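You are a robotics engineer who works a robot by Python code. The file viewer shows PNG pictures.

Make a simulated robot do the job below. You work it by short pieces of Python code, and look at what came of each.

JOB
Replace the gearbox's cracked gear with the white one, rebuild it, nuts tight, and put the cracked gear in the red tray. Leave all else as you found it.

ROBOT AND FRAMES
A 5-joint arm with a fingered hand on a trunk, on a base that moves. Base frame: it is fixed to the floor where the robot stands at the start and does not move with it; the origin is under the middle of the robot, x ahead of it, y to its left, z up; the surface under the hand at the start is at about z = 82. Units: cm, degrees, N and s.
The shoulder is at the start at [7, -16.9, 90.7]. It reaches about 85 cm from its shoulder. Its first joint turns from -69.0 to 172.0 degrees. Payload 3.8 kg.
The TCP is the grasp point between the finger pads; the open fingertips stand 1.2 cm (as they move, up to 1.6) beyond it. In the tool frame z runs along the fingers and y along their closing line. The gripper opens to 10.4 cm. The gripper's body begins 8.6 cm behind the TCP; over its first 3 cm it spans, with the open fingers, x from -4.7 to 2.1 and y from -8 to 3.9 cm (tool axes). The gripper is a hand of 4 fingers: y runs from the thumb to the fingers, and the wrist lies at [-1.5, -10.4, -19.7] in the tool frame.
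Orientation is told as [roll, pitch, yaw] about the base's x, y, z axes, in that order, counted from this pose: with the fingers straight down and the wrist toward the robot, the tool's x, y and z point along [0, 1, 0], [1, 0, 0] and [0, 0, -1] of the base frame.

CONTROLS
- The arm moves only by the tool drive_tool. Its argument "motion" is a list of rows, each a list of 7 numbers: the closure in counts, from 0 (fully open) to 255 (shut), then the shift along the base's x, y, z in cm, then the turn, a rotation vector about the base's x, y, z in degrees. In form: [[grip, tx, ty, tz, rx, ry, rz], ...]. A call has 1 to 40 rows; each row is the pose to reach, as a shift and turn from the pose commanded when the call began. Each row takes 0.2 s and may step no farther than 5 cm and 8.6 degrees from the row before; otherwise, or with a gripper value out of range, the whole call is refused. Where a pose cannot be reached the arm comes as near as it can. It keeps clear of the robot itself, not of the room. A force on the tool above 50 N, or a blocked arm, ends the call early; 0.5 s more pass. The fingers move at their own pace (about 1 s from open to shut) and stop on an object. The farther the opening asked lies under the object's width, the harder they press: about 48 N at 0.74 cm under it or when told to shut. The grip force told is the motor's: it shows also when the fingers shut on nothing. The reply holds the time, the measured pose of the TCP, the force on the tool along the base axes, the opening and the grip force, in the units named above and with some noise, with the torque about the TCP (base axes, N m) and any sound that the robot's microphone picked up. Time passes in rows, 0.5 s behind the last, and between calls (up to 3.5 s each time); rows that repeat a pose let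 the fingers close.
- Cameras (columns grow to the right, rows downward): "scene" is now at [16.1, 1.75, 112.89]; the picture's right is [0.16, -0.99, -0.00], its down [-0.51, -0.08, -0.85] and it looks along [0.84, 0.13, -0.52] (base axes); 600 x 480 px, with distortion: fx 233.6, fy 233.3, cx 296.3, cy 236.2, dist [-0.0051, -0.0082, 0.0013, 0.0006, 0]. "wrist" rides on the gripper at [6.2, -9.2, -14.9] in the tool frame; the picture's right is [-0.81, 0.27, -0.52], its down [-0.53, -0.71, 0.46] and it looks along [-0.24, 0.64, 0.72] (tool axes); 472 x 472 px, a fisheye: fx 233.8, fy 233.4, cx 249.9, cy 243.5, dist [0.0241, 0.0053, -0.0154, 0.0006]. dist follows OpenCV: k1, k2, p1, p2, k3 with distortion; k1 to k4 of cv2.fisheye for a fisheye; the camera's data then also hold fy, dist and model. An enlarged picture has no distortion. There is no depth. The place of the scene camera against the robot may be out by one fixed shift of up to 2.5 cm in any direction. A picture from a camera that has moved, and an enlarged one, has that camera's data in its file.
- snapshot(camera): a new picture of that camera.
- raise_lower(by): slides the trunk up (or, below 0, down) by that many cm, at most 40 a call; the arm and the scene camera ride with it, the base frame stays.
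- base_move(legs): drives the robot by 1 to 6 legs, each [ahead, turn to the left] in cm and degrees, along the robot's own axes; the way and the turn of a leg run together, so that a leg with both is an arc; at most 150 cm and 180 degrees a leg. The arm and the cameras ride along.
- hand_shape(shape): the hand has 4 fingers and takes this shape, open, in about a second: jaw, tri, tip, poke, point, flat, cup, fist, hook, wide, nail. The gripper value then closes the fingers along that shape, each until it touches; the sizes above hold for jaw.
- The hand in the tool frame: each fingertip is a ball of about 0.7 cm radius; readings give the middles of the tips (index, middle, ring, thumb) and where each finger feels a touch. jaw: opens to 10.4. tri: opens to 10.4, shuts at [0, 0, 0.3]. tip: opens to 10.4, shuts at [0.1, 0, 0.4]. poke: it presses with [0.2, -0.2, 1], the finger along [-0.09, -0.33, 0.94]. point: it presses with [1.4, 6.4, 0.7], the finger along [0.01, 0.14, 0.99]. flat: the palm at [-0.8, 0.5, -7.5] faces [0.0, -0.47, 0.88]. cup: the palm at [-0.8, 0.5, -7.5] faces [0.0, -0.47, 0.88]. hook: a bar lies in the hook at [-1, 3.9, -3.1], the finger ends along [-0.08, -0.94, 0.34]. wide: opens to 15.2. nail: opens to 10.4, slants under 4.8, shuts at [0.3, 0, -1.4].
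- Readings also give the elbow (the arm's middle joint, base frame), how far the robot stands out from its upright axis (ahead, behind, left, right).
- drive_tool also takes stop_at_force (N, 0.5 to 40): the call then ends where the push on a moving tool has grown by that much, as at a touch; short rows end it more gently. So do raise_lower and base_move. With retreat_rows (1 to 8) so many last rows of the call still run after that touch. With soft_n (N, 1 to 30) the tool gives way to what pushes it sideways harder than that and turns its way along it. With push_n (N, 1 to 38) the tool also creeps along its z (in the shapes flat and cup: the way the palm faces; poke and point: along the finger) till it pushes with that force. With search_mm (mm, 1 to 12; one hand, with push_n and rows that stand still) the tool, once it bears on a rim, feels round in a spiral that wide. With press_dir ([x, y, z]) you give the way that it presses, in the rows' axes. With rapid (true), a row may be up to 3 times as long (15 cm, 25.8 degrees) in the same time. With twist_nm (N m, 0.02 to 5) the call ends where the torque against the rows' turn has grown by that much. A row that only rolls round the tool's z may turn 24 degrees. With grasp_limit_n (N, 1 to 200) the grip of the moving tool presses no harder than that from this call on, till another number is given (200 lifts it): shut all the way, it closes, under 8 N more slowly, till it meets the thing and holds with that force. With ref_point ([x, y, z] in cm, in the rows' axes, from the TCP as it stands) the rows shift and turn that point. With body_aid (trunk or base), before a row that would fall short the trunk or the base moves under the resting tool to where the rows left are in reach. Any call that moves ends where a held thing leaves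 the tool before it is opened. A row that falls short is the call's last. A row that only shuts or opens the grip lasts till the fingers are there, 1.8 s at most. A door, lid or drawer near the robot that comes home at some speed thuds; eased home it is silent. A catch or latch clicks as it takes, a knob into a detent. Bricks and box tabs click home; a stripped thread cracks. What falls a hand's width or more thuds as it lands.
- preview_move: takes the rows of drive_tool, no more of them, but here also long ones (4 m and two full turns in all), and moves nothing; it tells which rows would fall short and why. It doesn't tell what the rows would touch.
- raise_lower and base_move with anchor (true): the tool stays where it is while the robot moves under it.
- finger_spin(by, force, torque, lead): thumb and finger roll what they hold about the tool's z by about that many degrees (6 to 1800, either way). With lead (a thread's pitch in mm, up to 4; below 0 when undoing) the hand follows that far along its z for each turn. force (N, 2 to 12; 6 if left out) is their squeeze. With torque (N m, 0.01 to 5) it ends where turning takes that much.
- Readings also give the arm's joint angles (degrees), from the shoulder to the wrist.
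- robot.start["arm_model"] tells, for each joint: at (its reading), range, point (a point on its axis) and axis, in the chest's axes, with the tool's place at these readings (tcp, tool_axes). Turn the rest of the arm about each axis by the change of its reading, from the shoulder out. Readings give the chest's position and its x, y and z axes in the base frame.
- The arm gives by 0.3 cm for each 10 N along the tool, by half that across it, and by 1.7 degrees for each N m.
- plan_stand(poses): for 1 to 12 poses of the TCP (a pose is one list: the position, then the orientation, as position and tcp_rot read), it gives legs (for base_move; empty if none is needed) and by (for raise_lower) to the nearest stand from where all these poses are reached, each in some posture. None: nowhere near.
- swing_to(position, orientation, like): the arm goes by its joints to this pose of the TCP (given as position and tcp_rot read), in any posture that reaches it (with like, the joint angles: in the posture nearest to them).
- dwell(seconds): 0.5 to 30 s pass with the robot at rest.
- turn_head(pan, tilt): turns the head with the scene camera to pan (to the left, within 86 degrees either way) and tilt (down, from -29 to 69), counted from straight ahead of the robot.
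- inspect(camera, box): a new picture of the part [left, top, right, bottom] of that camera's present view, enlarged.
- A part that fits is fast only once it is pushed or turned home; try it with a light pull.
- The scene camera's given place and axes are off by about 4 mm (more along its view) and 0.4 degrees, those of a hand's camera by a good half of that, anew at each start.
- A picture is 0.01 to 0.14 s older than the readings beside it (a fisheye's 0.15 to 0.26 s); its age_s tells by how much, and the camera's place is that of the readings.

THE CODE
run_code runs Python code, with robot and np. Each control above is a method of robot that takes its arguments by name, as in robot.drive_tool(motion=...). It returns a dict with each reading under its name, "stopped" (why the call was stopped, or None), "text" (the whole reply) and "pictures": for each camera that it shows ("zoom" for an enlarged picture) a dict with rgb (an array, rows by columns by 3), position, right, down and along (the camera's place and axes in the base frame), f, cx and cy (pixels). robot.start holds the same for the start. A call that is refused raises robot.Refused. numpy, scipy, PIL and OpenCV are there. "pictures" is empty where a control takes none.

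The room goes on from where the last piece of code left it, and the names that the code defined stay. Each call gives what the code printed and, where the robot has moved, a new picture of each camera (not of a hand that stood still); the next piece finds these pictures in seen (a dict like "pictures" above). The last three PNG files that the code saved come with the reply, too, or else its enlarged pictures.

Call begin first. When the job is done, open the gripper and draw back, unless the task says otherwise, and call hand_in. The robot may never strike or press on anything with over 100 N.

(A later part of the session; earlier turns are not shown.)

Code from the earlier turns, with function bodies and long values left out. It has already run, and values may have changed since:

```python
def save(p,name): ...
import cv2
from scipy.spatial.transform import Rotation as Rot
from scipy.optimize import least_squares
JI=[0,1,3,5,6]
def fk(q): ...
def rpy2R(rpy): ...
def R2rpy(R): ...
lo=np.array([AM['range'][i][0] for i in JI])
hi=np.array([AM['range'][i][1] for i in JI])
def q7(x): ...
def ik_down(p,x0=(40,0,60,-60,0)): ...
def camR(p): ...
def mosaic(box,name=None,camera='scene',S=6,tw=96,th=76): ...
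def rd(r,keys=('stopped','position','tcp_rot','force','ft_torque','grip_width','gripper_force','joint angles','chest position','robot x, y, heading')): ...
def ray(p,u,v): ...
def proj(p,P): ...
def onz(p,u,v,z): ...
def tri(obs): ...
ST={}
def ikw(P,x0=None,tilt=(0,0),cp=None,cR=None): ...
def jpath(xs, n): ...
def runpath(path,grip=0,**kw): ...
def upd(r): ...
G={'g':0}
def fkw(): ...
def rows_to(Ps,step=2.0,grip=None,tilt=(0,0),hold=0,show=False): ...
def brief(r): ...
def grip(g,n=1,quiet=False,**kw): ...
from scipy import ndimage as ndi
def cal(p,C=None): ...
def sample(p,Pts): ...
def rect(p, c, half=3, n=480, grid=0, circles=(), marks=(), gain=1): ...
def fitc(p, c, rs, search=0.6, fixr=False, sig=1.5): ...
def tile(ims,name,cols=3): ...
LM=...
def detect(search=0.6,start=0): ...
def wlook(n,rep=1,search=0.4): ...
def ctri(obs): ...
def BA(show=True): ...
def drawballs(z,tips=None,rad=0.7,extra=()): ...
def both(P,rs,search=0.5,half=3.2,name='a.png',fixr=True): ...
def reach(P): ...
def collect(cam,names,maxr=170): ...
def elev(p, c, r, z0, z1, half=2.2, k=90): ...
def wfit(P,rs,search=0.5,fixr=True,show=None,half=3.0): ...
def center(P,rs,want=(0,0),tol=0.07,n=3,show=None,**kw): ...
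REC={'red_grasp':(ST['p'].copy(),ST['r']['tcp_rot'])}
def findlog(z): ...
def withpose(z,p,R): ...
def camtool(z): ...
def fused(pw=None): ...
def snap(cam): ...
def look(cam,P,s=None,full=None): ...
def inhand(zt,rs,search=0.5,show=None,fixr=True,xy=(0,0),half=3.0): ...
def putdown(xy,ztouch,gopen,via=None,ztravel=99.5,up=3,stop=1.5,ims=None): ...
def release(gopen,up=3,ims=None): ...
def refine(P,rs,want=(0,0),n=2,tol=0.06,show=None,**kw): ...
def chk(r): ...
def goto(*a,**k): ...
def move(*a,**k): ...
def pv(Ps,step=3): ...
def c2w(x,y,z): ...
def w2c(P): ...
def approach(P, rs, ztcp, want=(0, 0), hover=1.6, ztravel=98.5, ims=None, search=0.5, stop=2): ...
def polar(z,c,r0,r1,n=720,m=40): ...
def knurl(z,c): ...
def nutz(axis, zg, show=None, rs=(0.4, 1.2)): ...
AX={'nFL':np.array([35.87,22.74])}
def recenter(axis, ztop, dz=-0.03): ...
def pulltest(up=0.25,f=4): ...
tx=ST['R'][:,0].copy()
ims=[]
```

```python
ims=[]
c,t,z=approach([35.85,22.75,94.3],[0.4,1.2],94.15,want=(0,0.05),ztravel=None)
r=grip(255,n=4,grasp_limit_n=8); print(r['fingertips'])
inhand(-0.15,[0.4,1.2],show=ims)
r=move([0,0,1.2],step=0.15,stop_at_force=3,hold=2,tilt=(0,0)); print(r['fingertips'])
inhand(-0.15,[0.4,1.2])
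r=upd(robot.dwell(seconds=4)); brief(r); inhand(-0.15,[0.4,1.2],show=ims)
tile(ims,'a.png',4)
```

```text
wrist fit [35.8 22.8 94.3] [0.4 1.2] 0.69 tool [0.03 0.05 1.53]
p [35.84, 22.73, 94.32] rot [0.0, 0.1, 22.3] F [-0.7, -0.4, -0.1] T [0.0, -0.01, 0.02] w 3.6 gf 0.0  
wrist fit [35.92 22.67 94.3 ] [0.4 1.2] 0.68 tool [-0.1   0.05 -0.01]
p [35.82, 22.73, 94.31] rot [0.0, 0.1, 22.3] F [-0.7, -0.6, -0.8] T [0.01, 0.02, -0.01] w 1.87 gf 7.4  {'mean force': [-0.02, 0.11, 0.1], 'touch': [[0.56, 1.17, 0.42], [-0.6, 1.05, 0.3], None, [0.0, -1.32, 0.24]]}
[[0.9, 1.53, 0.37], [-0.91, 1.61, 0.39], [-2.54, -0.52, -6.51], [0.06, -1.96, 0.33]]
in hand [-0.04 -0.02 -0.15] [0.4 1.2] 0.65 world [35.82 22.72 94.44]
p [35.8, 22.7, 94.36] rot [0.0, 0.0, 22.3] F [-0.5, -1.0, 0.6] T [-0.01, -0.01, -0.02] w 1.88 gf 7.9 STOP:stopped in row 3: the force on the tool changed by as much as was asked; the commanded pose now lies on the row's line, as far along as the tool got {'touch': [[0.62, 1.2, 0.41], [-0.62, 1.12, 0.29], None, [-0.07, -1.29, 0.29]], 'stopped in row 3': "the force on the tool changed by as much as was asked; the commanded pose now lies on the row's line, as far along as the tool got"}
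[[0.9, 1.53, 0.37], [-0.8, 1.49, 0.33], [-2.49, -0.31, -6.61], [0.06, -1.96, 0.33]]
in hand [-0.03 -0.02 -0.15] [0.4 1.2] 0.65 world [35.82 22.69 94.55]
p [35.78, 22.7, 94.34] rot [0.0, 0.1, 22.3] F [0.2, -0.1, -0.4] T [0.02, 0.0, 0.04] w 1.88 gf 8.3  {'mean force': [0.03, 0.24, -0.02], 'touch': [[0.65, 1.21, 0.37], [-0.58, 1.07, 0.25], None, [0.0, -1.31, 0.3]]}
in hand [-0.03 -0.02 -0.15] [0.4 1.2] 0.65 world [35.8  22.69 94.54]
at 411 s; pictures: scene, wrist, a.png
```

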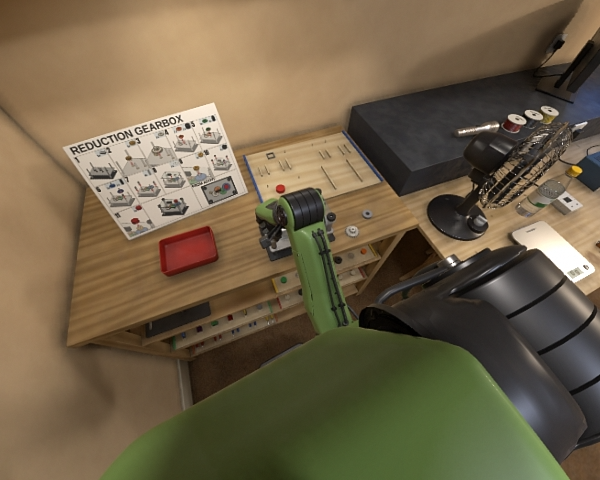

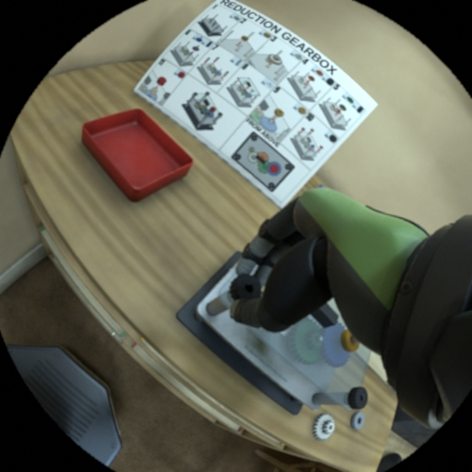

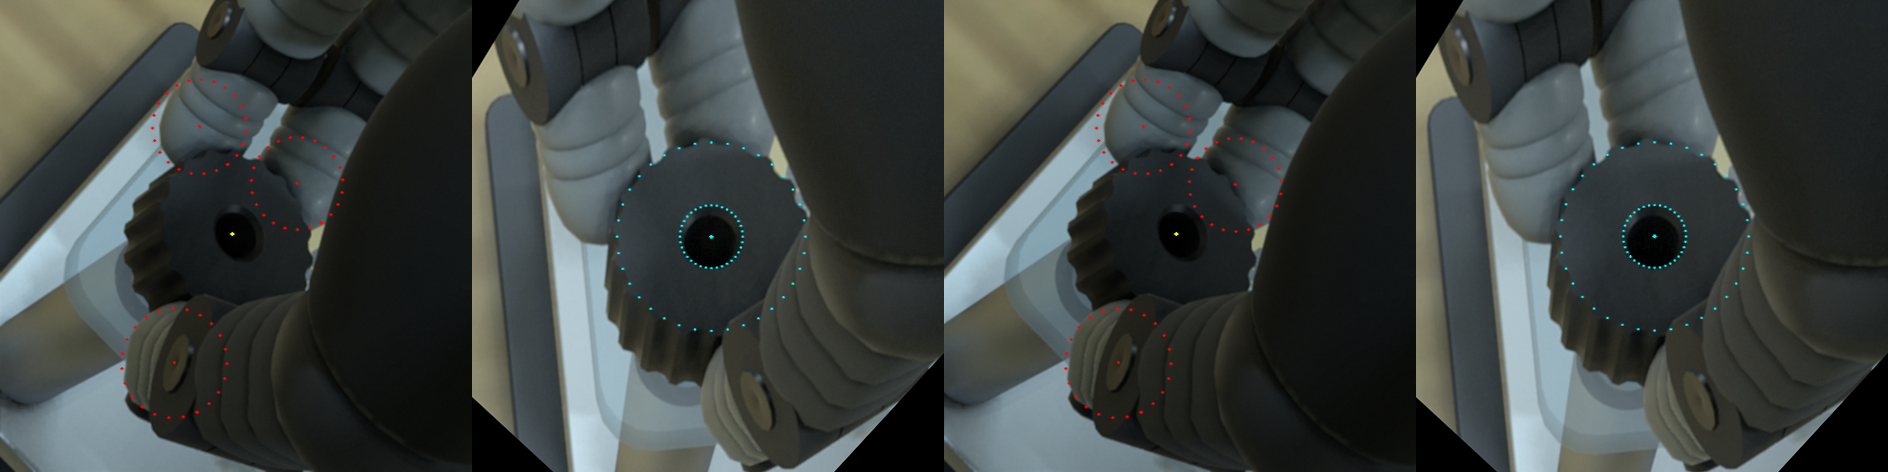

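```python
def reshape(sh,g,up=2.6):
    grip(g,n=2,quiet=True); move([0,0,up],step=0.6,tilt=(0,0),quiet=True)
    upd(robot.hand_shape(shape=sh)); G['g']=0; grip(g,quiet=True)
reshape('tip',165)
c,t,z=approach([35.85,22.75,94.3],[0.4,1.2],94.25,ztravel=None)
r=upd(robot.finger_spin(by=-200,force=4)); brief(r); G['g']=172
ims=[]; h,_=nutz(AX['nFL'],94.4,ims)
reshape('tri',165)
c,t,z=approach([35.85,22.75,94.35],[0.4,1.2],94.25,want=(0,0.05),ztravel=None)
r=grip(255,n=4,grasp_limit_n=8); print(r['fingertips'])
inhand(-0.1,[0.4,1.2])
r=move([0,0,1.2],step=0.15,stop_at_force=3,hold=2,tilt=(0,0)); print(r['fingertips'])
inhand(-0.1,[0.4,1.2])
r=upd(robot.dwell(seconds=4)); brief(r); inhand(-0.1,[0.4,1.2],show=ims)
tile(ims,'a.png',4)
```

```text
wrist fit [35.95 22.72 94.3 ] [0.4 1.2] 0.61 tool [-0.1   0.16  1.59]
p [36.03, 22.66, 94.25] rot [0.0, 0.1, 22.0] F [-0.6, -0.1, 0.1] T [0.07, -0.01, 0.01] w 3.72 gf 0.1  
wrist fit [35.95 22.68 94.3 ] [0.4 1.2] 0.67 tool [ 0.04 -0.05 -0.06]
p [36.03, 22.64, 94.24] rot [0.0, 0.1, 22.0] F [0.3, -0.2, 0.6] T [0.0, 0.0, -0.01] w 3.01 gf 0.0  {'mean force': [-0.25, -0.36, 0.36], 'fingers rolled': -198.0, 'strokes': 6}
nut top z 94.43 side err 0.04 score 0.66 tcp [36.02 22.66 94.24]
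wrist fit [35.92 22.72 94.35] [0.4 1.2] 0.7 tool [0.03 0.13 1.68]
p [35.93, 22.62, 94.13] rot [-0.2, -0.1, 22.1] F [0.7, -0.2, -0.5] T [0.0, 0.02, -0.01] w 3.45 gf 0.1  
wrist fit [35.86 22.71 94.35] [0.4 1.2] 0.7 tool [ 0.05 -0.02 -0.17]
p [35.88, 22.59, 94.12] rot [-0.2, -0.1, 22.1] F [-0.7, 0.5, -0.1] T [0.03, 0.0, 0.03] w 1.68 gf 7.8  {'mean force': [-0.63, -0.34, 0.19], 'touch': [[0.69, 1.25, 0.42], [-0.6, 1.01, 0.4], None, [-0.02, -1.29, 0.28]]}
[[0.92, 1.58, 0.41], [-0.97, 1.47, 0.44], [-2.48, -0.58, -6.08], [-0.07, -1.77, 0.28]]
in hand [ 0.02  0.12 -0.1 ] [0.4 1.2] 0.63 world [35.96 22.72 94.27]
p [35.91, 22.67, 95.39] rot [-0.1, -0.2, 22.2] F [0.2, 0.1, -0.2] T [-0.01, -0.02, 0.04] w 1.74 gf 8.4  {'mean force': [0.48, -0.45, 0.04], 'touch': [[0.73, 1.21, 0.37], [-0.56, 1.02, 0.37], None, [0.17, -1.23, 0.28]]}
[[0.9, 1.64, 0.42], [-0.97, 1.47, 0.44], [-2.45, -0.45, -6.65], [-0.07, -1.77, 0.28]]
in hand [ 0.04  0.15 -0.1 ] [0.4 1.2] 0.67 world [36.03 22.77 95.54]
p [35.9, 22.67, 95.37] rot [-0.1, -0.1, 22.2] F [-0.5, -0.9, -0.6] T [-0.01, 0.01, -0.02] w 1.74 gf 8.1  {'mean force': [0.17, -0.16, -0.16], 'touch': [[0.7, 1.2, 0.41], [-0.63, 0.99, 0.37], None, [0.0, -1.26, 0.35]]}
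in hand [ 0.04  0.15 -0.1 ] [0.4 1.2] 0.67 world [36.02 22.77 95.53]
at 452 s; pictures: scene, wrist, a.png
```

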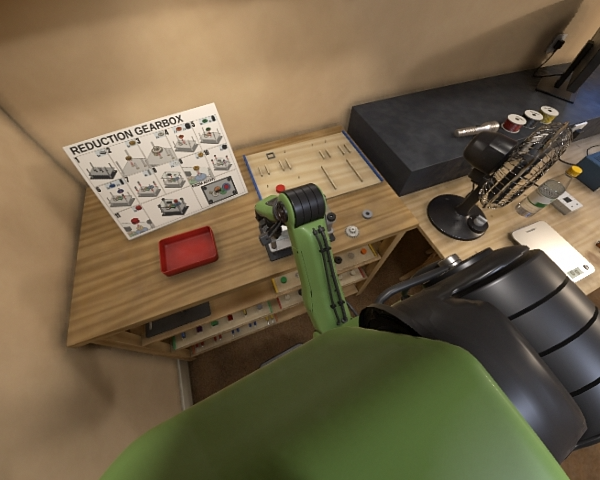

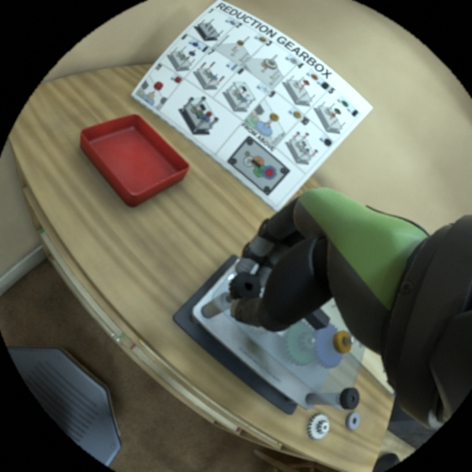

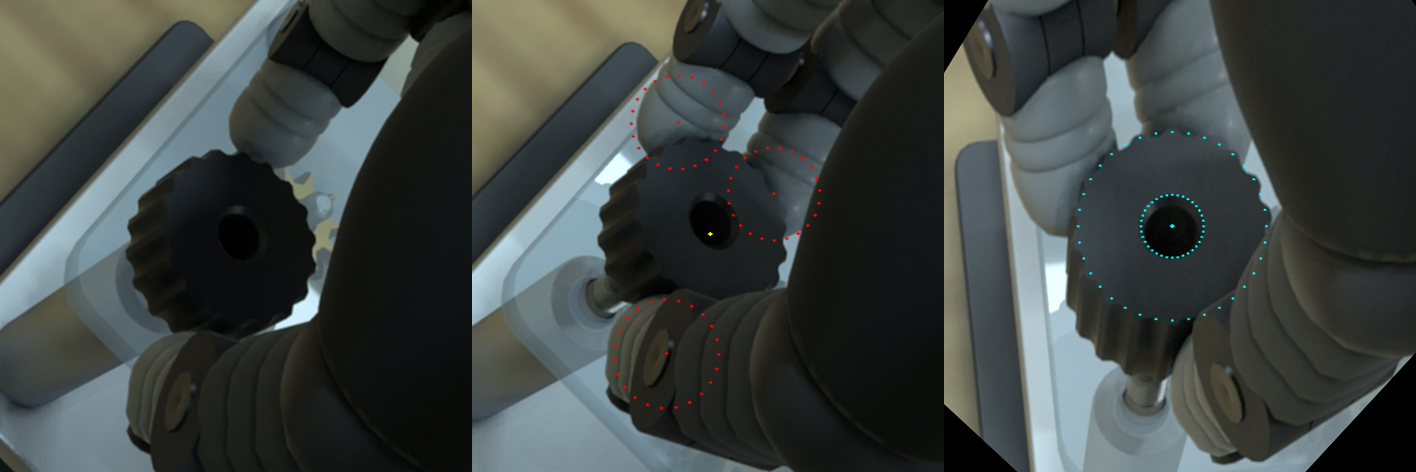

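```python
move([0,0,3],step=0.6,tilt=(0,0))
for P in ((61,9.5,84.1),(61,4.8,84.1),(65,14.5,84.1),(65.5,11,84.1),(45.5,-18,83.3),(49.3,-18,83.3),(47,-22,83.3),(37.3,-10.5,84),(49.5,-11,85)): print(P,reach(P))
print(ctri([('t0',1325,497),('t1',1052,586)]))
```

```text
p [35.93, 22.77, 98.57] rot [0.2, 0.2, 22.6] F [0.1, -0.6, -0.2] T [0.01, 0.0, 0.03] w 1.75 gf 7.7  {'touch': [[0.75, 1.17, 0.39], [-0.62, 1.02, 0.37], None, [0.07, -1.31, 0.29]]}
(61, 9.5, 84.1) [ 33.  12.  63. -61.  17.] err 0.00 rpy [-0.    0.   -8.57] elbow [ 22.08   6.81 103.32] wrist [ 50.44   9.58 103.83]
(61, 4.8, 84.1) [ 33.  16.  63. -62.  23.] err 0.00 rpy [ -0.     0.   -15.52] elbow [ 22.08   4.5  103.67] wrist [ 50.53   6.16 103.83]
(65, 14.5, 84.1) [ 44.   8.  44. -52.  10.] err 0.00 rpy [-0.    0.   -1.07] elbow [ 26.4   10.32 107.44] wrist [ 54.52  13.2  103.83]
(65.5, 11, 84.1) [ 45.  11.  42. -51.  13.] err 0.00 rpy [-0.    0.   -5.54] elbow [ 26.8    8.8  107.92] wrist [ 54.95  10.52 103.83]
(45.5, -18, 83.3) [ 12.  38.  78. -88.  82.] err 0.00 rpy [ -0.    -0.   -77.42] elbow [ 13.29  -8.88 103.87] wrist [ 41.76  -8.12 103.02]
(49.3, -18, 83.3) [ 17.  37.  72. -79.  71.] err 0.00 rpy [ -0.    -0.   -66.98] elbow [ 15.38  -7.92 104.35] wrist [ 43.84  -8.96 103.02]
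(47, -22, 83.3) [  57.   34.    6.  -83. -171.] err 0.00 rpy [ 21.37  23.13 162.59] elbow [ 29.21  -3.42 116.66] wrist [ 52.06 -14.58 103.8 ]
(37.3, -10.5, 84) [ -6.  37. 107. -97.  86.] err 0.00 rpy [ -0.    -0.   -68.45] elbow [  5.09 -10.39 102.26] wrist [ 32.07  -1.32 103.72]
(49.5, -11, 85) [ 14.  33.  85. -82.  62.] err 0.00 rpy [ -0.    -0.   -52.96] elbow [ 13.75  -6.57 102.59] wrist [ 42.01  -3.55 104.72]
(array([ 55.31, -22.28,  83.51]), np.float64(0.12215217582387111))
at 454 s; pictures: scene, wrist
```

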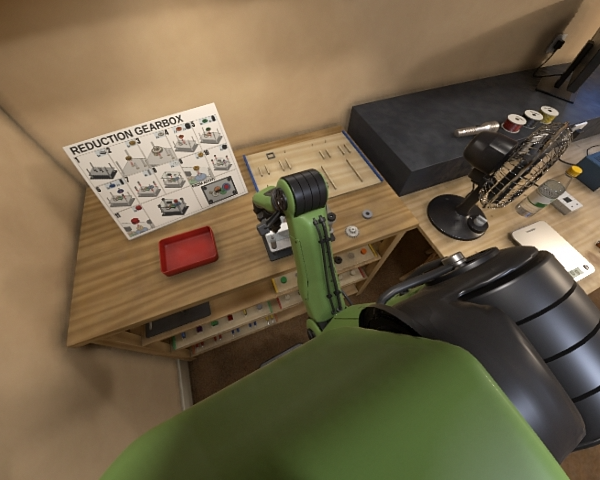

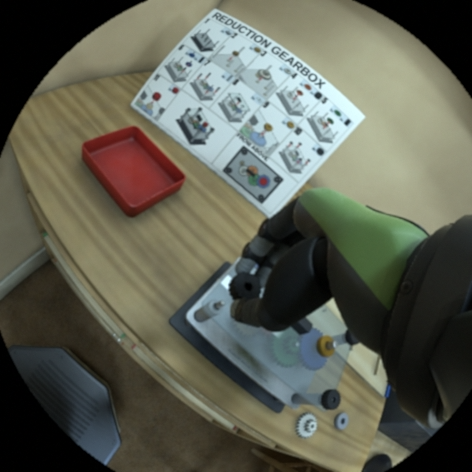

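```python
def park(name,xy,ztouch,gopen,via=None,ztravel=98.5,ims=None,lift=0.05,stop=1.2):
    r=putdown(xy,ztouch,gopen,via=via,ztravel=ztravel,stop=stop)
    if not (r['stopped'] and 'force on the tool changed' in r['stopped']): raise Exception('no touch')
    if abs(ST['p'][2]-ztouch)>0.45: raise Exception('touch at odd height')
    if lift: move([0,0,lift],quiet=True)
    REC[name+'_park']=release(gopen,ims=ims); print(name,REC[name+'_park'])
ims=[]; park('nFL',(66.5,15.7),84.2,168,ims=ims); tile(ims,'a.png',3)
```

```text
p [66.68, 15.58, 84.13] rot [0.2, -0.4, 0.4] F [0.1, 0.5, 1.1] T [0.02, 0.0, 0.02] w 1.75 gf 8.4 STOP:stopped in row 13: the force on the tool changed by as much as was asked; the commanded pose now lies on the row's line, as far along as the tool got {'touch': [[0.67, 1.21, 0.39], [-0.58, 0.95, 0.38], None, [0.08, -1.32, 0.33]], 'stopped in row 13': "the force on the tool changed by as much as was asked; the commanded pose now lies on the row's line, as far along as the tool got"}
p [66.67, 15.58, 84.15] rot [0.2, -0.4, 0.4] F [-0.3, 1.2, -0.3] T [0.02, -0.01, -0.01] w 3.55 gf 0.2  {'mean force': [0.12, 0.0, 0.35]}
p [66.49, 15.61, 87.32] rot [-0.2, 0.1, 0.4] F [-0.2, -0.1, -1.0] T [-0.03, -0.02, 0.03] w 3.3 gf 0.0  
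nFL (array([66.6 , 15.6 , 84.11]), [0.2, -0.4, 0.4])
at 466 s; pictures: scene, wrist, a.png
```

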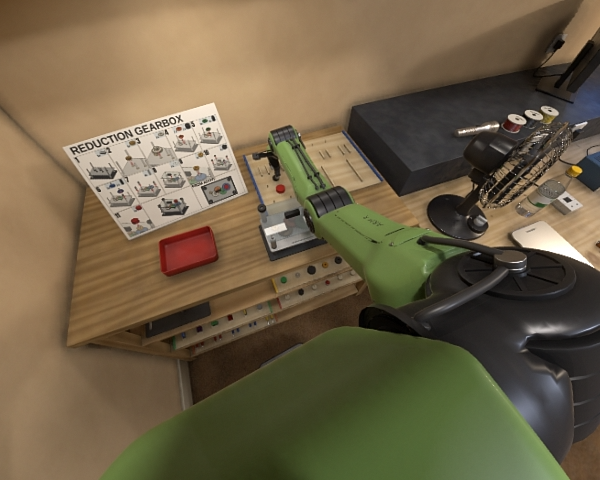

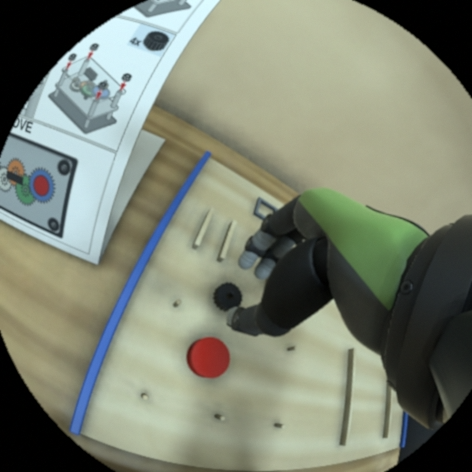

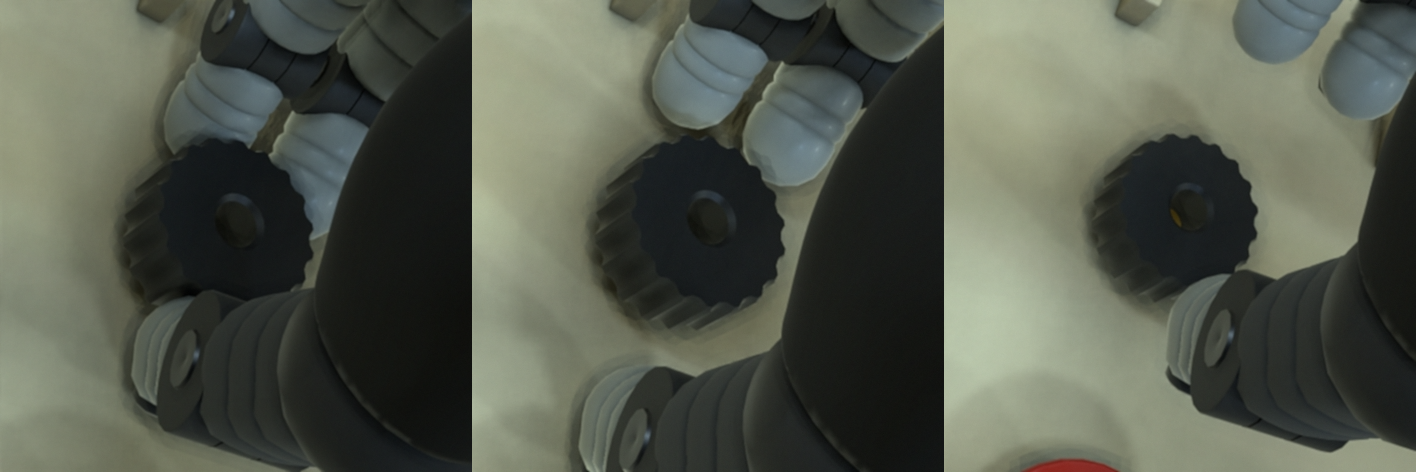

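```python
def spin(by,force,**kw):
    r=upd(robot.finger_spin(by=by,force=force,**kw)); G['g']=172
    print('spin',by,force,'->',r.get('fingers rolled'),r.get('strokes'),r['stopped'],r.get('heard'),'w',r['grip_width']); return r
def follow(axis,h,dz=-0.03):
    # wrist-guided: nut top at h on its axis; put the TCP there
    p=fused()[0]; e=np.array([axis[0],axis[1],h+dz])-p
    if np.linalg.norm(e[:2])<0.1: e[:2]=0
    if np.linalg.norm(e)>0.05: move(e,quiet=True)
def undo(name,ims):
    P=LM[name][0]
    goto([[ST['p'][0],ST['p'][1],98.5],[P[0],P[1],98.5]],quiet=True)
    upd(robot.hand_shape(shape='tip')); G['g']=0; grip(165,quiet=True)
    c,t,z=approach(P,[0.4,1.2],P[2]-0.03,ztravel=None); AX[name]=c[:2].copy()
    for i in range(6):
        r=spin(-90,12)
        if not r['stopped']: break
    else: raise Exception('stuck')
    h,_=nutz(AX[name],P[2],ims)
    for k in range(3):
        follow(AX[name],h+0.05)
        r=spin(-380,4); h,_=nutz(AX[name],h+0.14,ims if k==2 else None)
    return h
def takenut(name,h,ims):
    reshape('tri',165)
    c,t,z=approach([*AX[name],94.35],[0.4,1.2],94.2,want=(0,0.08),ztravel=None)
    r=grip(255,n=4,grasp_limit_n=8)
    r=move([0,0,1.2],step=0.15,stop_at_force=3,hold=2,tilt=(0,0))
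    inhand(-0.15,[0.4,1.2],show=ims)
    return not r['stopped']
ims=[]; h=undo('nBL',ims); ok=takenut('nBL',h,ims); tile(ims,'a.png',4); print(ok)
```

```text
wrist fit [45.77 23.72 93.94] [0.4 1.2] 0.58 tool [-0.06  0.11  1.66]
p [45.82, 23.83, 93.91] rot [0.1, 0.3, 18.0] F [0.2, -0.8, -1.1] T [0.02, 0.0, -0.02] w 3.58 gf 0.1  
wrist fit [45.79 23.7  93.94] [0.4 1.2] 0.57 tool [-0.1  -0.07 -0.03]
spin -90 12 -> -55.0 2 it turns too hard, or the strokes slip, at about 0.14 N m None w 2.71
spin -90 12 -> -54.0 2 it turns too hard, or the strokes slip, at about 0.14 N m None w 2.51
spin -90 12 -> -54.0 2 it turns too hard, or the strokes slip, at about 0.14 N m None w 2.13
spin -90 12 -> -52.0 2 it turns too hard, or the strokes slip, at about 0.13 N m None w 2.34
spin -90 12 -> -53.0 2 it turns too hard, or the strokes slip, at about 0.13 N m None w 1.98
spin -90 12 -> -67.0 3 it turns too hard, or the strokes slip, at about 0.12 N m None w 2.7
Traceback (most recent call last):
  File "code59", line 31, in <module>
    ims=[]; h=undo('nBL',ims); ok=takenut('nBL',h,ims); tile(ims,'a.png',4); print(ok)
              ~~~~^^^^^^^^^^^
  File "code59", line 18, in undo
    else: raise Exception('stuck')
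          ^^^^^^^^^^^^^^^^^^^^^^^^
Exception: stuck
at 523 s; pictures: scene, wrist, 794_zoom.png, 798_zoom.png
```

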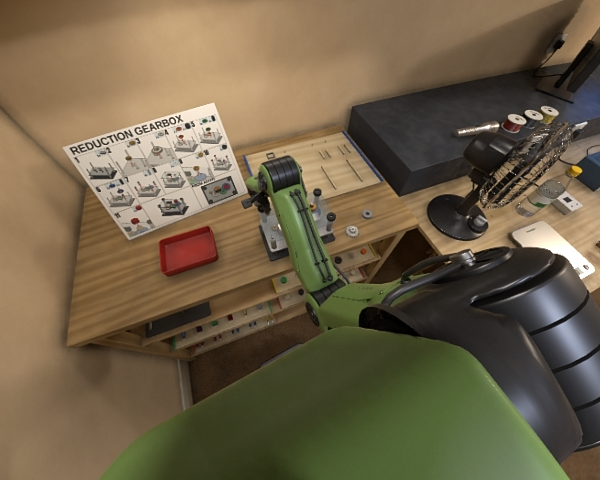

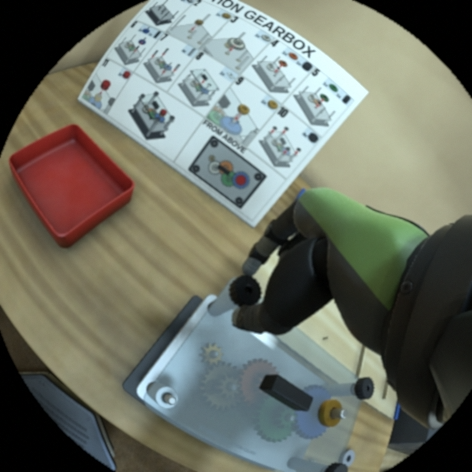

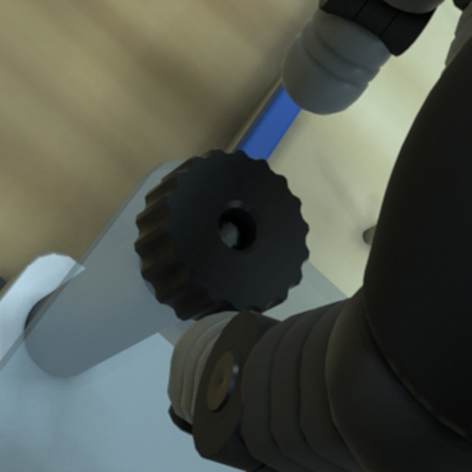

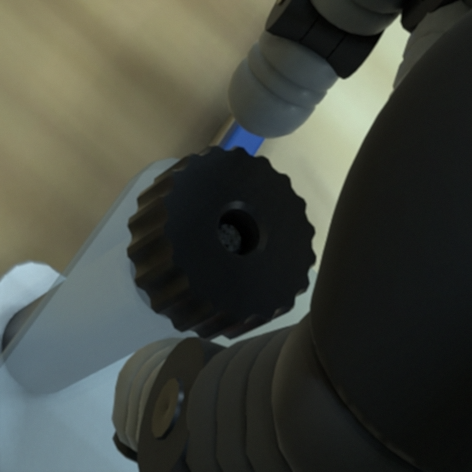

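```python
ims=[]; strips=[]
for i in range(4):
    c,t,z=wfit(LM['nBL'][0],[0.4,1.2],show=ims if i==0 else None); print(knurl(z,c)); strips.append(cv2.resize(polar(z,c,0.9,1.5),None,fx=2,fy=2))
    r=spin(-90,12)
    if not r['stopped']: break
c,t,z=wfit(LM['nBL'][0],[0.4,1.2],show=ims); print(knurl(z,c)); strips.append(cv2.resize(polar(z,c,0.9,1.5),None,fx=2,fy=2))
tile(ims,'a.png',4); tile([np.vstack(strips)],'b.png')
```

```text
wrist fit [45.76 23.71 93.94] [0.4 1.2] 0.58 tool [-0.09 -0.1  -0.07]
(np.int64(17), -0.9)
spin -90 12 -> -76.0 4 it turns too hard, or the strokes slip, at about 0.12 N m None w 2.96
wrist fit [45.77 23.7  93.94] [0.4 1.2] 0.58 tool [-0.09 -0.09 -0.07]
(np.int64(17), 0.8)
spin -90 12 -> -52.0 2 it turns too hard, or the strokes slip, at about 0.12 N m None w 2.64
wrist fit [45.77 23.71 93.94] [0.4 1.2] 0.6 tool [-0.08 -0.09 -0.07]
(np.int64(17), 2.4)
spin -90 12 -> -51.0 2 it turns too hard, or the strokes slip, at about 0.11 N m None w 2.5
wrist fit [45.76 23.7  93.94] [0.4 1.2] 0.57 tool [-0.09 -0.09 -0.07]
(np.int64(17), 0.2)
spin -90 12 -> -52.0 2 it turns too hard, or the strokes slip, at about 0.15 N m None w 2.47
wrist fit [45.75 23.71 93.94] [0.4 1.2] 0.57 tool [-0.08 -0.09 -0.07]
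(np.int64(17), 1.5)
at 558 s; pictures: scene, wrist, a.png, b.png
```

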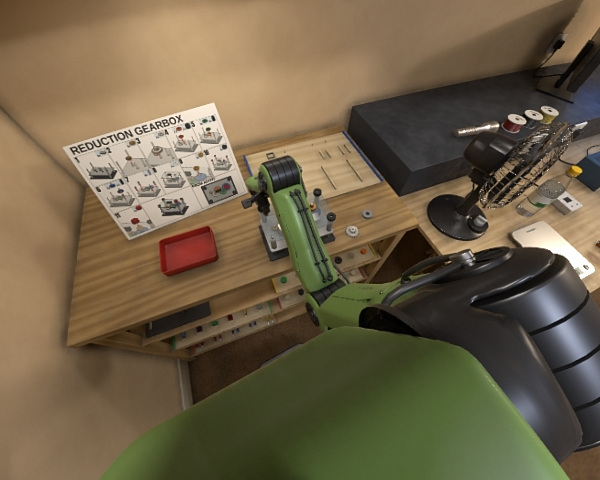

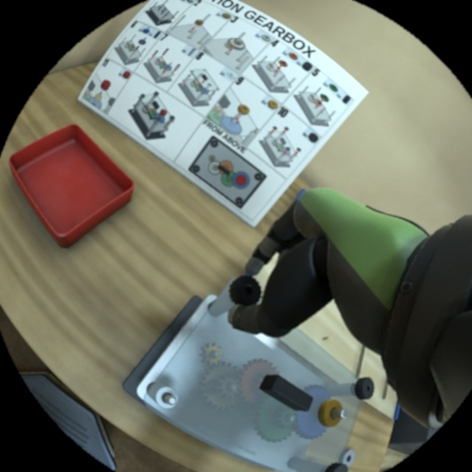

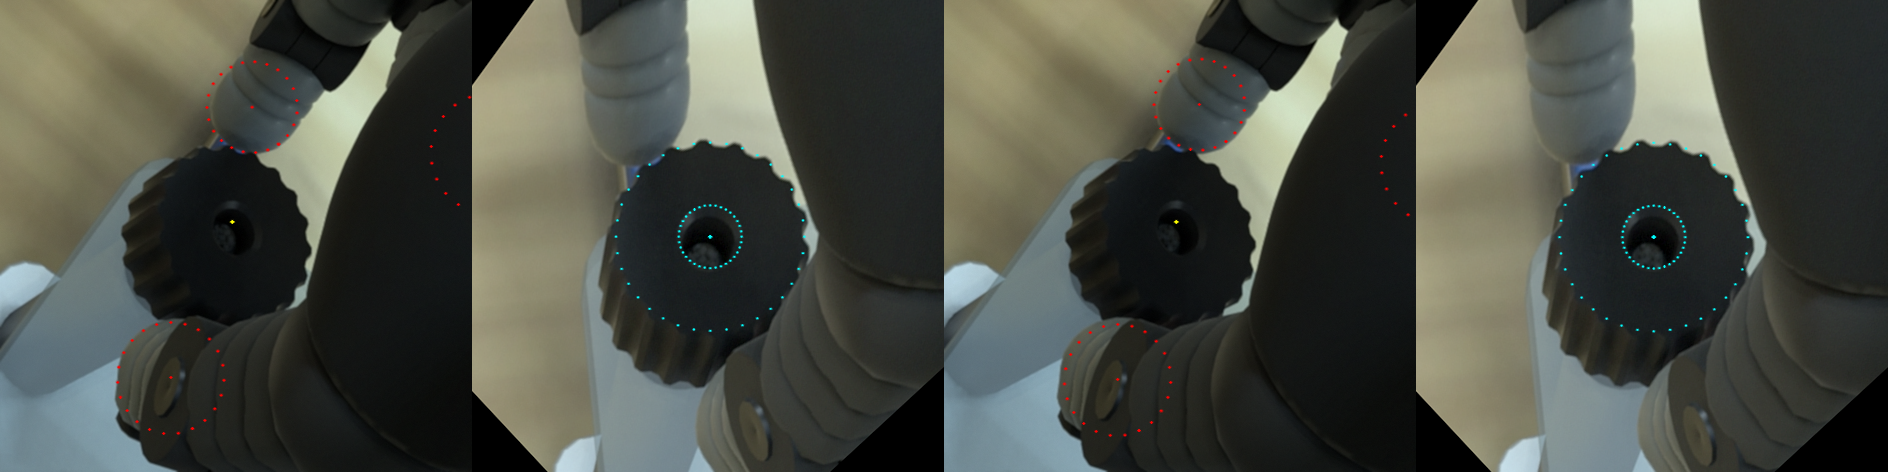

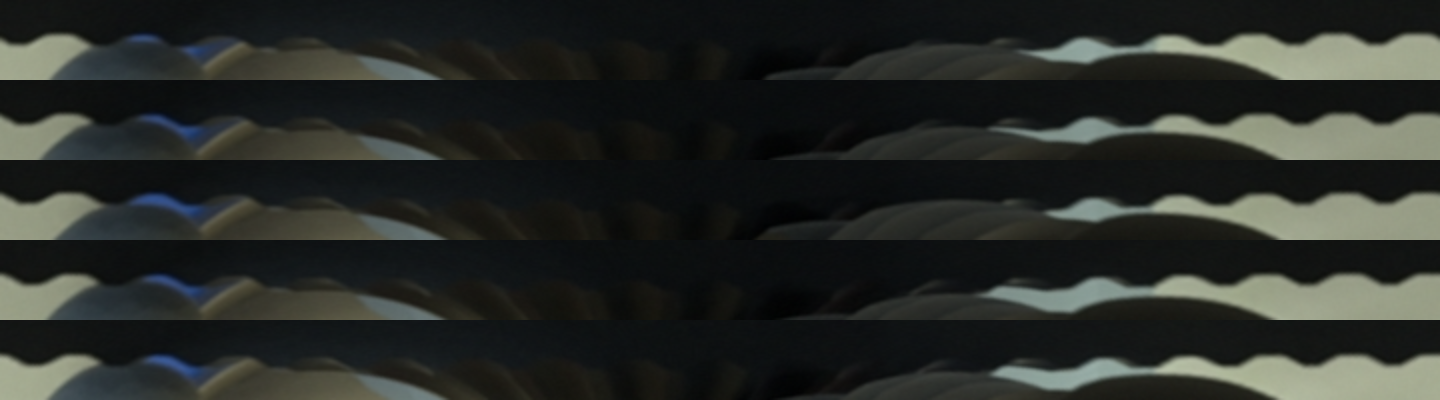

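```python
PZ=np.array([0,0,0.35])
def ik_pinch(Pc,az,x0):
    yd=np.array([np.cos(np.radians(az)),np.sin(np.radians(az)),0])
    def f(x):
        t,R,_=fk(q7(x)); R=ST['cR']@R; t=ST['cp']+ST['cR']@t
        return np.r_[(t+R@PZ-Pc)*20,30*(R[:,1]-yd)]
    s=least_squares(f,np.clip(x0,lo+1.01,hi-1.01),bounds=(lo+1,hi-1)); t,R,_=fk(q7(s.x))
    return s.x,ST['cp']+ST['cR']@t,ST['cR']@R,np.abs(s.fun).max()
def twist_rows(daz,step=1.5,dz=0,hold=0,show=False):
    t0,Rm=fkw(); Pc=t0+Rm@PZ; az0=np.degrees(np.arctan2(Rm[1,1],Rm[0,1])); x=ST['q'][JI]; rows=[]
    n=max(1,int(np.ceil(abs(daz)/step)))
    for s in np.linspace(0,1,n+1)[1:]:
        x,t,R,e=ik_pinch(Pc+[0,0,dz*s],az0+daz*s,x); assert e<0.3,e
        rows.append([G['g'],*map(float,t-t0),*map(float,Rot.from_matrix(R@Rm.T).as_rotvec(degrees=True))])
    if show: print(np.round(x),R2rpy(R),'tilt',np.degrees(np.arccos(-R[2,2])))
    return rows+[rows[-1]]*hold
def twist(daz,step=1.5,dz=0,hold=0,quiet=False,**kw):
    r=upd(robot.drive_tool(motion=twist_rows(daz,step,dz,hold),**kw))
    if not quiet: brief(r)
    return chk(r)
for d in (-20,-10,10,20): print(d,robot.preview_move(motion=twist_rows(d,3,show=True))['text'].split('\n')[0])
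reshape('tri',160)
c,t,z=approach([*AX['nBL'],93.94],[0.4,1.2],93.95,want=(0,0.05),ztravel=None)
```

```text
[ 15.  -2. 113. -89.  19.] [13.55 -0.   -1.97] tilt 13.552738914330334
-20 every row is in reach
[ 17.  -3. 112. -91.   6.] [ 6.6  -0.    8.03] tilt 6.606281511736987
-10 every row is in reach
[ 18.  -5. 111. -92. -18.] [-6.37 -0.   28.03] tilt 6.366354775203708
10 every row is in reach
[ 17.  -6. 112. -90. -31.] [-13.41   0.    38.03] tilt 13.408206284727786
20 every row is in reach
wrist fit [45.79 23.64 93.94] [0.4 1.2] 0.64 tool [-0.06 -0.11  1.49]
p [45.61, 23.63, 93.99] rot [0.0, 0.3, 17.9] F [0.2, 1.5, -0.4] T [0.03, -0.03, -0.01] w 3.94 gf 0.1  
wrist fit [45.82 23.66 93.94] [0.4 1.2] 0.62 tool [-0.01  0.24  0.06]
at 567 s; pictures: scene, wrist, 837_zoom.png, 841_zoom.png
```

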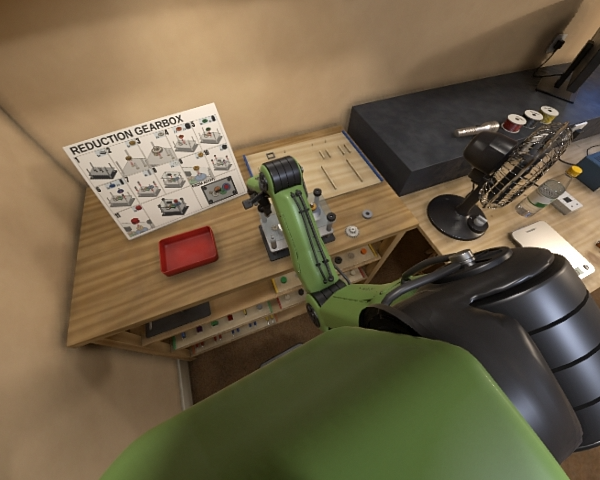

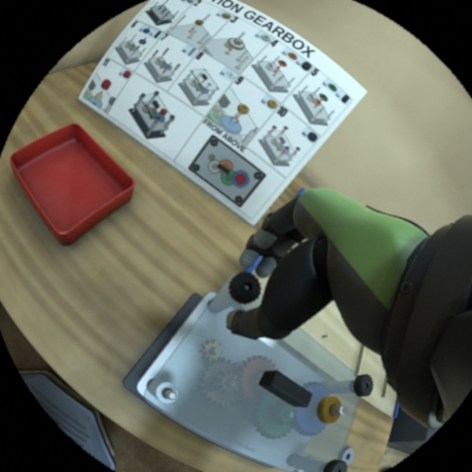

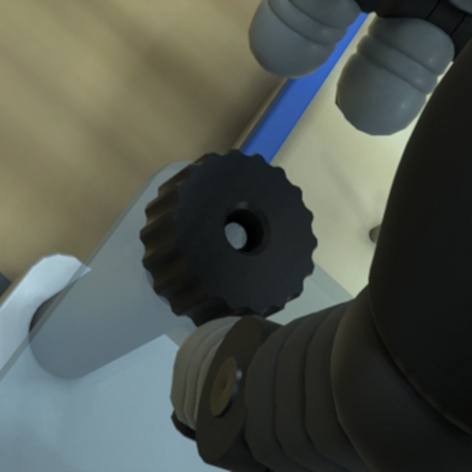

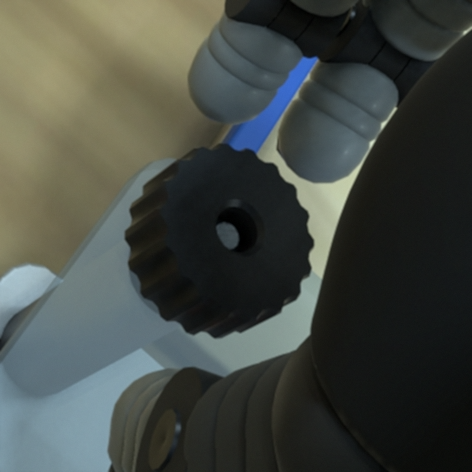

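```python
def knurl(z,c):
    s=polar(z,c,1.17,1.33,m=8).astype(float).mean((0,2)); s=np.log(s+10)
    s=s-ndi.gaussian_filter1d(s,20,mode='wrap'); s=np.clip(s,-0.5,0.5)
    return round(float(-np.degrees(np.angle(np.fft.rfft(s)[18]))/18),1)
def nudge(P,rs,want=(0,0),tol=0.09,n=2,**kw):
    for i in range(n+1):
        c,t,z=wfit(P,rs,**kw)
        e=z['tR']@np.array([t[0]-want[0],t[1]-want[1],0]); e[2]=0
        if np.linalg.norm(e)<tol or i==n: return c,t,z
        move(e*0.8,quiet=True)
P=np.array([*AX['nBL'],93.94])
c,t,z=nudge(P,[0.4,1.2],want=(0,0.05)); print('knurl',knurl(z,c))
twist(-10,2.5)
r=grip(255,n=5,grasp_limit_n=22); print(r['fingertips'])
for i in range(6):
    r=twist(4,1,hold=3,twist_nm=0.5)
    c,t,z=wfit(P,[0.4,1.2]); print('knurl',knurl(z,c),'T',ST['r']['ft_torque'],ST['r']['fingertips'])
    if r['stopped']: break
tile([z['rgb']],'a.png')
```

```text
wrist fit [45.8  23.66 93.94] [0.4 1.2] 0.61 tool [-0.01  0.22  0.06]
wrist fit [45.84 23.65 93.94] [0.4 1.2] 0.6 tool [-0.    0.    0.04]
knurl -2.3
p [45.89, 23.69, 93.96] rot [6.6, -0.2, 7.9] F [0.4, -0.6, 0.2] T [0.01, 0.05, 0.0] w 3.94 gf 0.0  
p [45.84, 23.7, 93.94] rot [6.6, -0.2, 8.0] F [-2.2, -0.2, 0.2] T [-0.01, 0.01, 0.03] w 1.6 gf 21.8  {'mean force': [-0.32, -0.05, 0.16], 'touch': [[0.73, 1.15, 0.36], [-0.67, 1.0, 0.42], None, [0.05, -1.31, 0.36]]}
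[[0.94, 1.46, 0.44], [-0.89, 1.39, 0.43], [-2.44, -0.6, -6.34], [0.04, -1.74, 0.3]]
p [45.76, 23.58, 93.91] rot [4.1, 0.2, 11.7] F [0.4, -0.7, -0.3] T [0.01, 0.01, 0.01] w 1.6 gf 22.4  {'mean force': [0.38, 0.1, 0.45], 'touch': [[0.67, 1.09, 0.39], [-0.66, 1.03, 0.38], None, [0.07, -1.27, 0.38]]}
wrist fit [45.76 23.66 93.94] [0.4 1.2] 0.54 tool [ 0.06  0.02 -0.01]
knurl -5.2 T [0.0, 0.01, 0.0] [[0.94, 1.46, 0.44], [-0.89, 1.28, 0.32], [-2.53, -0.52, -6.53], [0.08, -1.75, 0.32]]
p [45.8, 23.56, 93.92] rot [1.5, -0.5, 15.7] F [-0.6, -2.8, -0.2] T [0.01, 0.04, -0.11] w 1.57 gf 22.2  {'mean force': [-1.21, -2.46, -0.06], 'touch': [[0.69, 1.12, 0.41], [-0.58, 1.04, 0.45], None, [0.21, -1.39, 0.29]]}
wrist fit [45.75 23.64 93.94] [0.4 1.2] 0.54 tool [ 0.07 -0.02 -0.02]
knurl -0.8 T [0.01, 0.05, -0.06] [[0.94, 1.46, 0.44], [-0.94, 1.33, 0.44], [-2.49, -0.39, -6.52], [0.16, -1.72, 0.28]]
p [45.81, 23.57, 93.93] rot [-1.0, 0.1, 19.5] F [-0.8, -0.6, 0.5] T [0.04, 0.03, -0.12] w 1.55 gf 22.3  {'mean force': [-0.83, -0.95, -0.09], 'touch': [[0.68, 1.05, 0.42], [-0.61, 1.01, 0.34], None, [0.16, -1.37, 0.33]]}
wrist fit [45.8  23.67 93.94] [0.4 1.2] 0.57 tool [ 0.06 -0.    0.01]
knurl 2.7 T [0.0, 0.01, -0.15] [[0.78, 1.46, 0.43], [-0.94, 1.33, 0.44], [-2.49, -0.39, -6.52], [0.16, -1.72, 0.28]]
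p [45.77, 23.75, 93.94] rot [-3.6, 0.0, 23.6] F [-0.7, 1.5, -0.6] T [0.06, -0.02, -0.15] w 1.51 gf 22.1  {'mean force': [-1.42, -0.15, 0.15], 'touch': [[0.7, 1.05, 0.4], [-0.68, 1.01, 0.39], None, [-0.09, -1.31, 0.29]]}
wrist fit [45.82 23.69 93.94] [0.4 1.2] 0.6 tool [-0.03  0.02 -0.01]
knurl 9.9 T [0.07, -0.05, -0.1] [[0.86, 1.58, 0.4], [-0.94, 1.33, 0.44], [-2.49, -0.39, -6.52], [-0.09, -1.83, 0.29]]
p [45.78, 23.75, 93.95] rot [-6.2, 0.0, 27.7] F [0.1, 1.2, 0.3] T [0.12, -0.07, -0.1] w 1.51 gf 22.0  {'mean force': [-0.65, 1.36, -0.14], 'touch': [[0.76, 1.11, 0.42], [-0.65, 1.0, 0.43], None, [-0.13, -1.3, 0.17]]}
wrist fit [45.82 23.68 93.94] [0.4 1.2] 0.63 tool [-0.04  0.02  0.02]
knurl -5.6 T [0.11, -0.05, -0.12] [[0.86, 1.58, 0.4], [-0.94, 1.33, 0.44], [-2.49, -0.39, -6.52], [-0.11, -1.85, 0.18]]
p [45.76, 23.74, 93.98] rot [-9.0, 0.0, 31.7] F [0.6, -0.4, 0.1] T [0.11, 0.0, -0.12] w 1.4 gf 21.9  {'mean force': [1.15, -1.89, 0.63], 'touch': [[0.75, 1.11, 0.42], [-0.65, 0.97, 0.38], None, [0.06, -1.35, 0.26]]}
wrist fit [45.86 23.71 93.94] [0.4 1.2] 0.63 tool [-0.05  0.05  0.07]
knurl -1.2 T [0.11, -0.01, -0.11] [[0.86, 1.58, 0.4], [-0.94, 1.33, 0.44], [-2.49, -0.39, -6.52], [-0.03, -1.82, 0.27]]
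at 584 s; pictures: scene, wrist, a.png
```

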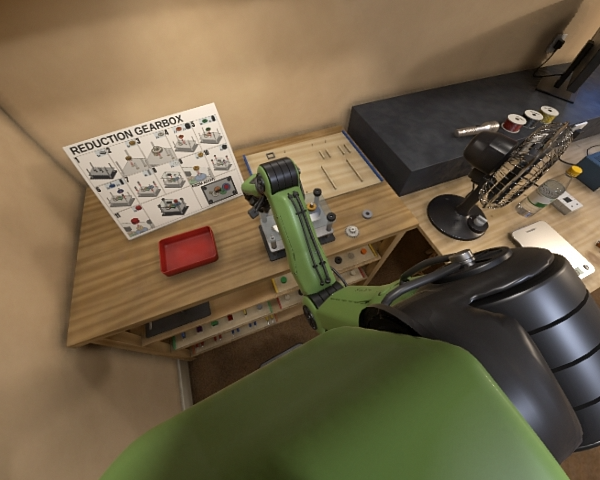

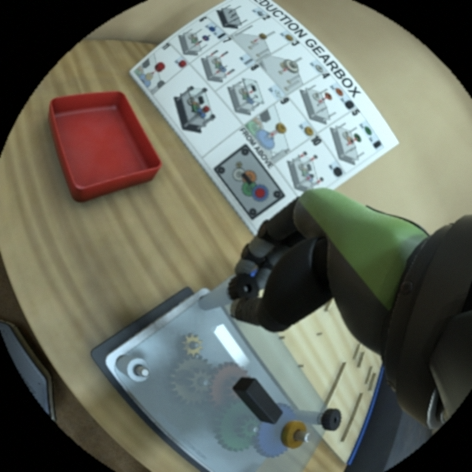

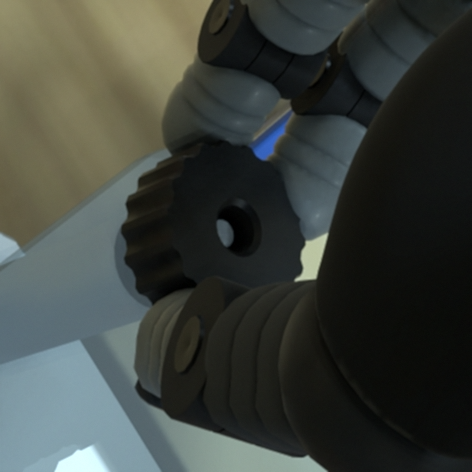

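```python
def az(): 
    R=fkw()[1]; return np.degrees(np.arctan2(R[1,1],R[0,1]))
def az_nom():
    x,t,R,_=ikw(fkw()[0]); return np.degrees(np.arctan2(R[1,1],R[0,1]))
def stroke(P,sign,amp=12,f=22,nsteps=4,lim=0.5,gopen=160,verbose=True):
    grip(gopen,n=2,quiet=True)
    twist(az_nom()-sign*amp-az(),3,quiet=True)
    c,t,z=wfit(P,[0.4,1.2]); e=z['tR']@np.array([t[0],t[1],0]); k0=knurl(z,c)
    e=np.array([c[0],c[1],P[2]-0.35])-(z['tcp']+z['tR']@PZ)+z['tR'][:,1]*(-0.03)
    if np.linalg.norm(e)>0.1: move(e*0.9,quiet=True)
    r=grip(255,n=5,grasp_limit_n=f,quiet=True); T=[]
    for i in range(nsteps):
        r=twist(sign*2*amp/nsteps,1,hold=1,twist_nm=lim,quiet=True); T.append(r['ft_torque'][2])
        if r['stopped'] or r.get('heard'): print(r['stopped'],r.get('heard')); break
    print('Tz',T,'F',r['force'],'T',r['ft_torque']); return T,r
for i in range(4):
    T,r=stroke(P,+1)
    if abs(np.mean(T[-2:]))<0.06: break
grip(160,n=2); twist(az_nom()-az(),3)
ims=[]; wfit(P,[0.4,1.2],show=ims); tile(ims,'a.png')
```

```text
wrist fit [45.82 23.7  93.94] [0.4 1.2] 0.61 tool [0.11 0.05 0.09]
Tz [-0.03, -0.13, -0.13, -0.14] F [-1.2, -1.7, 0.1] T [0.08, -0.01, -0.14]
wrist fit [45.75 23.71 93.94] [0.4 1.2] 0.6 tool [ 0.04 -0.03 -0.07]
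Tz [-0.1, -0.11, -0.06, -0.05] F [0.9, -0.9, 0.8] T [0.11, 0.02, -0.05]
p [45.73, 23.72, 93.83] rot [-8.0, 0.0, 30.3] F [0.6, -0.3, 0.3] T [-0.02, -0.03, -0.02] w 3.99 gf 0.0  {'mean force': [0.64, -0.33, 0.27]}
p [45.86, 23.68, 93.99] rot [-0.1, -0.1, 18.1] F [-0.2, 0.3, 0.5] T [0.02, -0.01, -0.04] w 3.99 gf 0.1  
wrist fit [45.82 23.67 93.94] [0.4 1.2] 0.61 tool [-0.03  0.03 -0.  ]
at 613 s; pictures: scene, wrist, a.png
```

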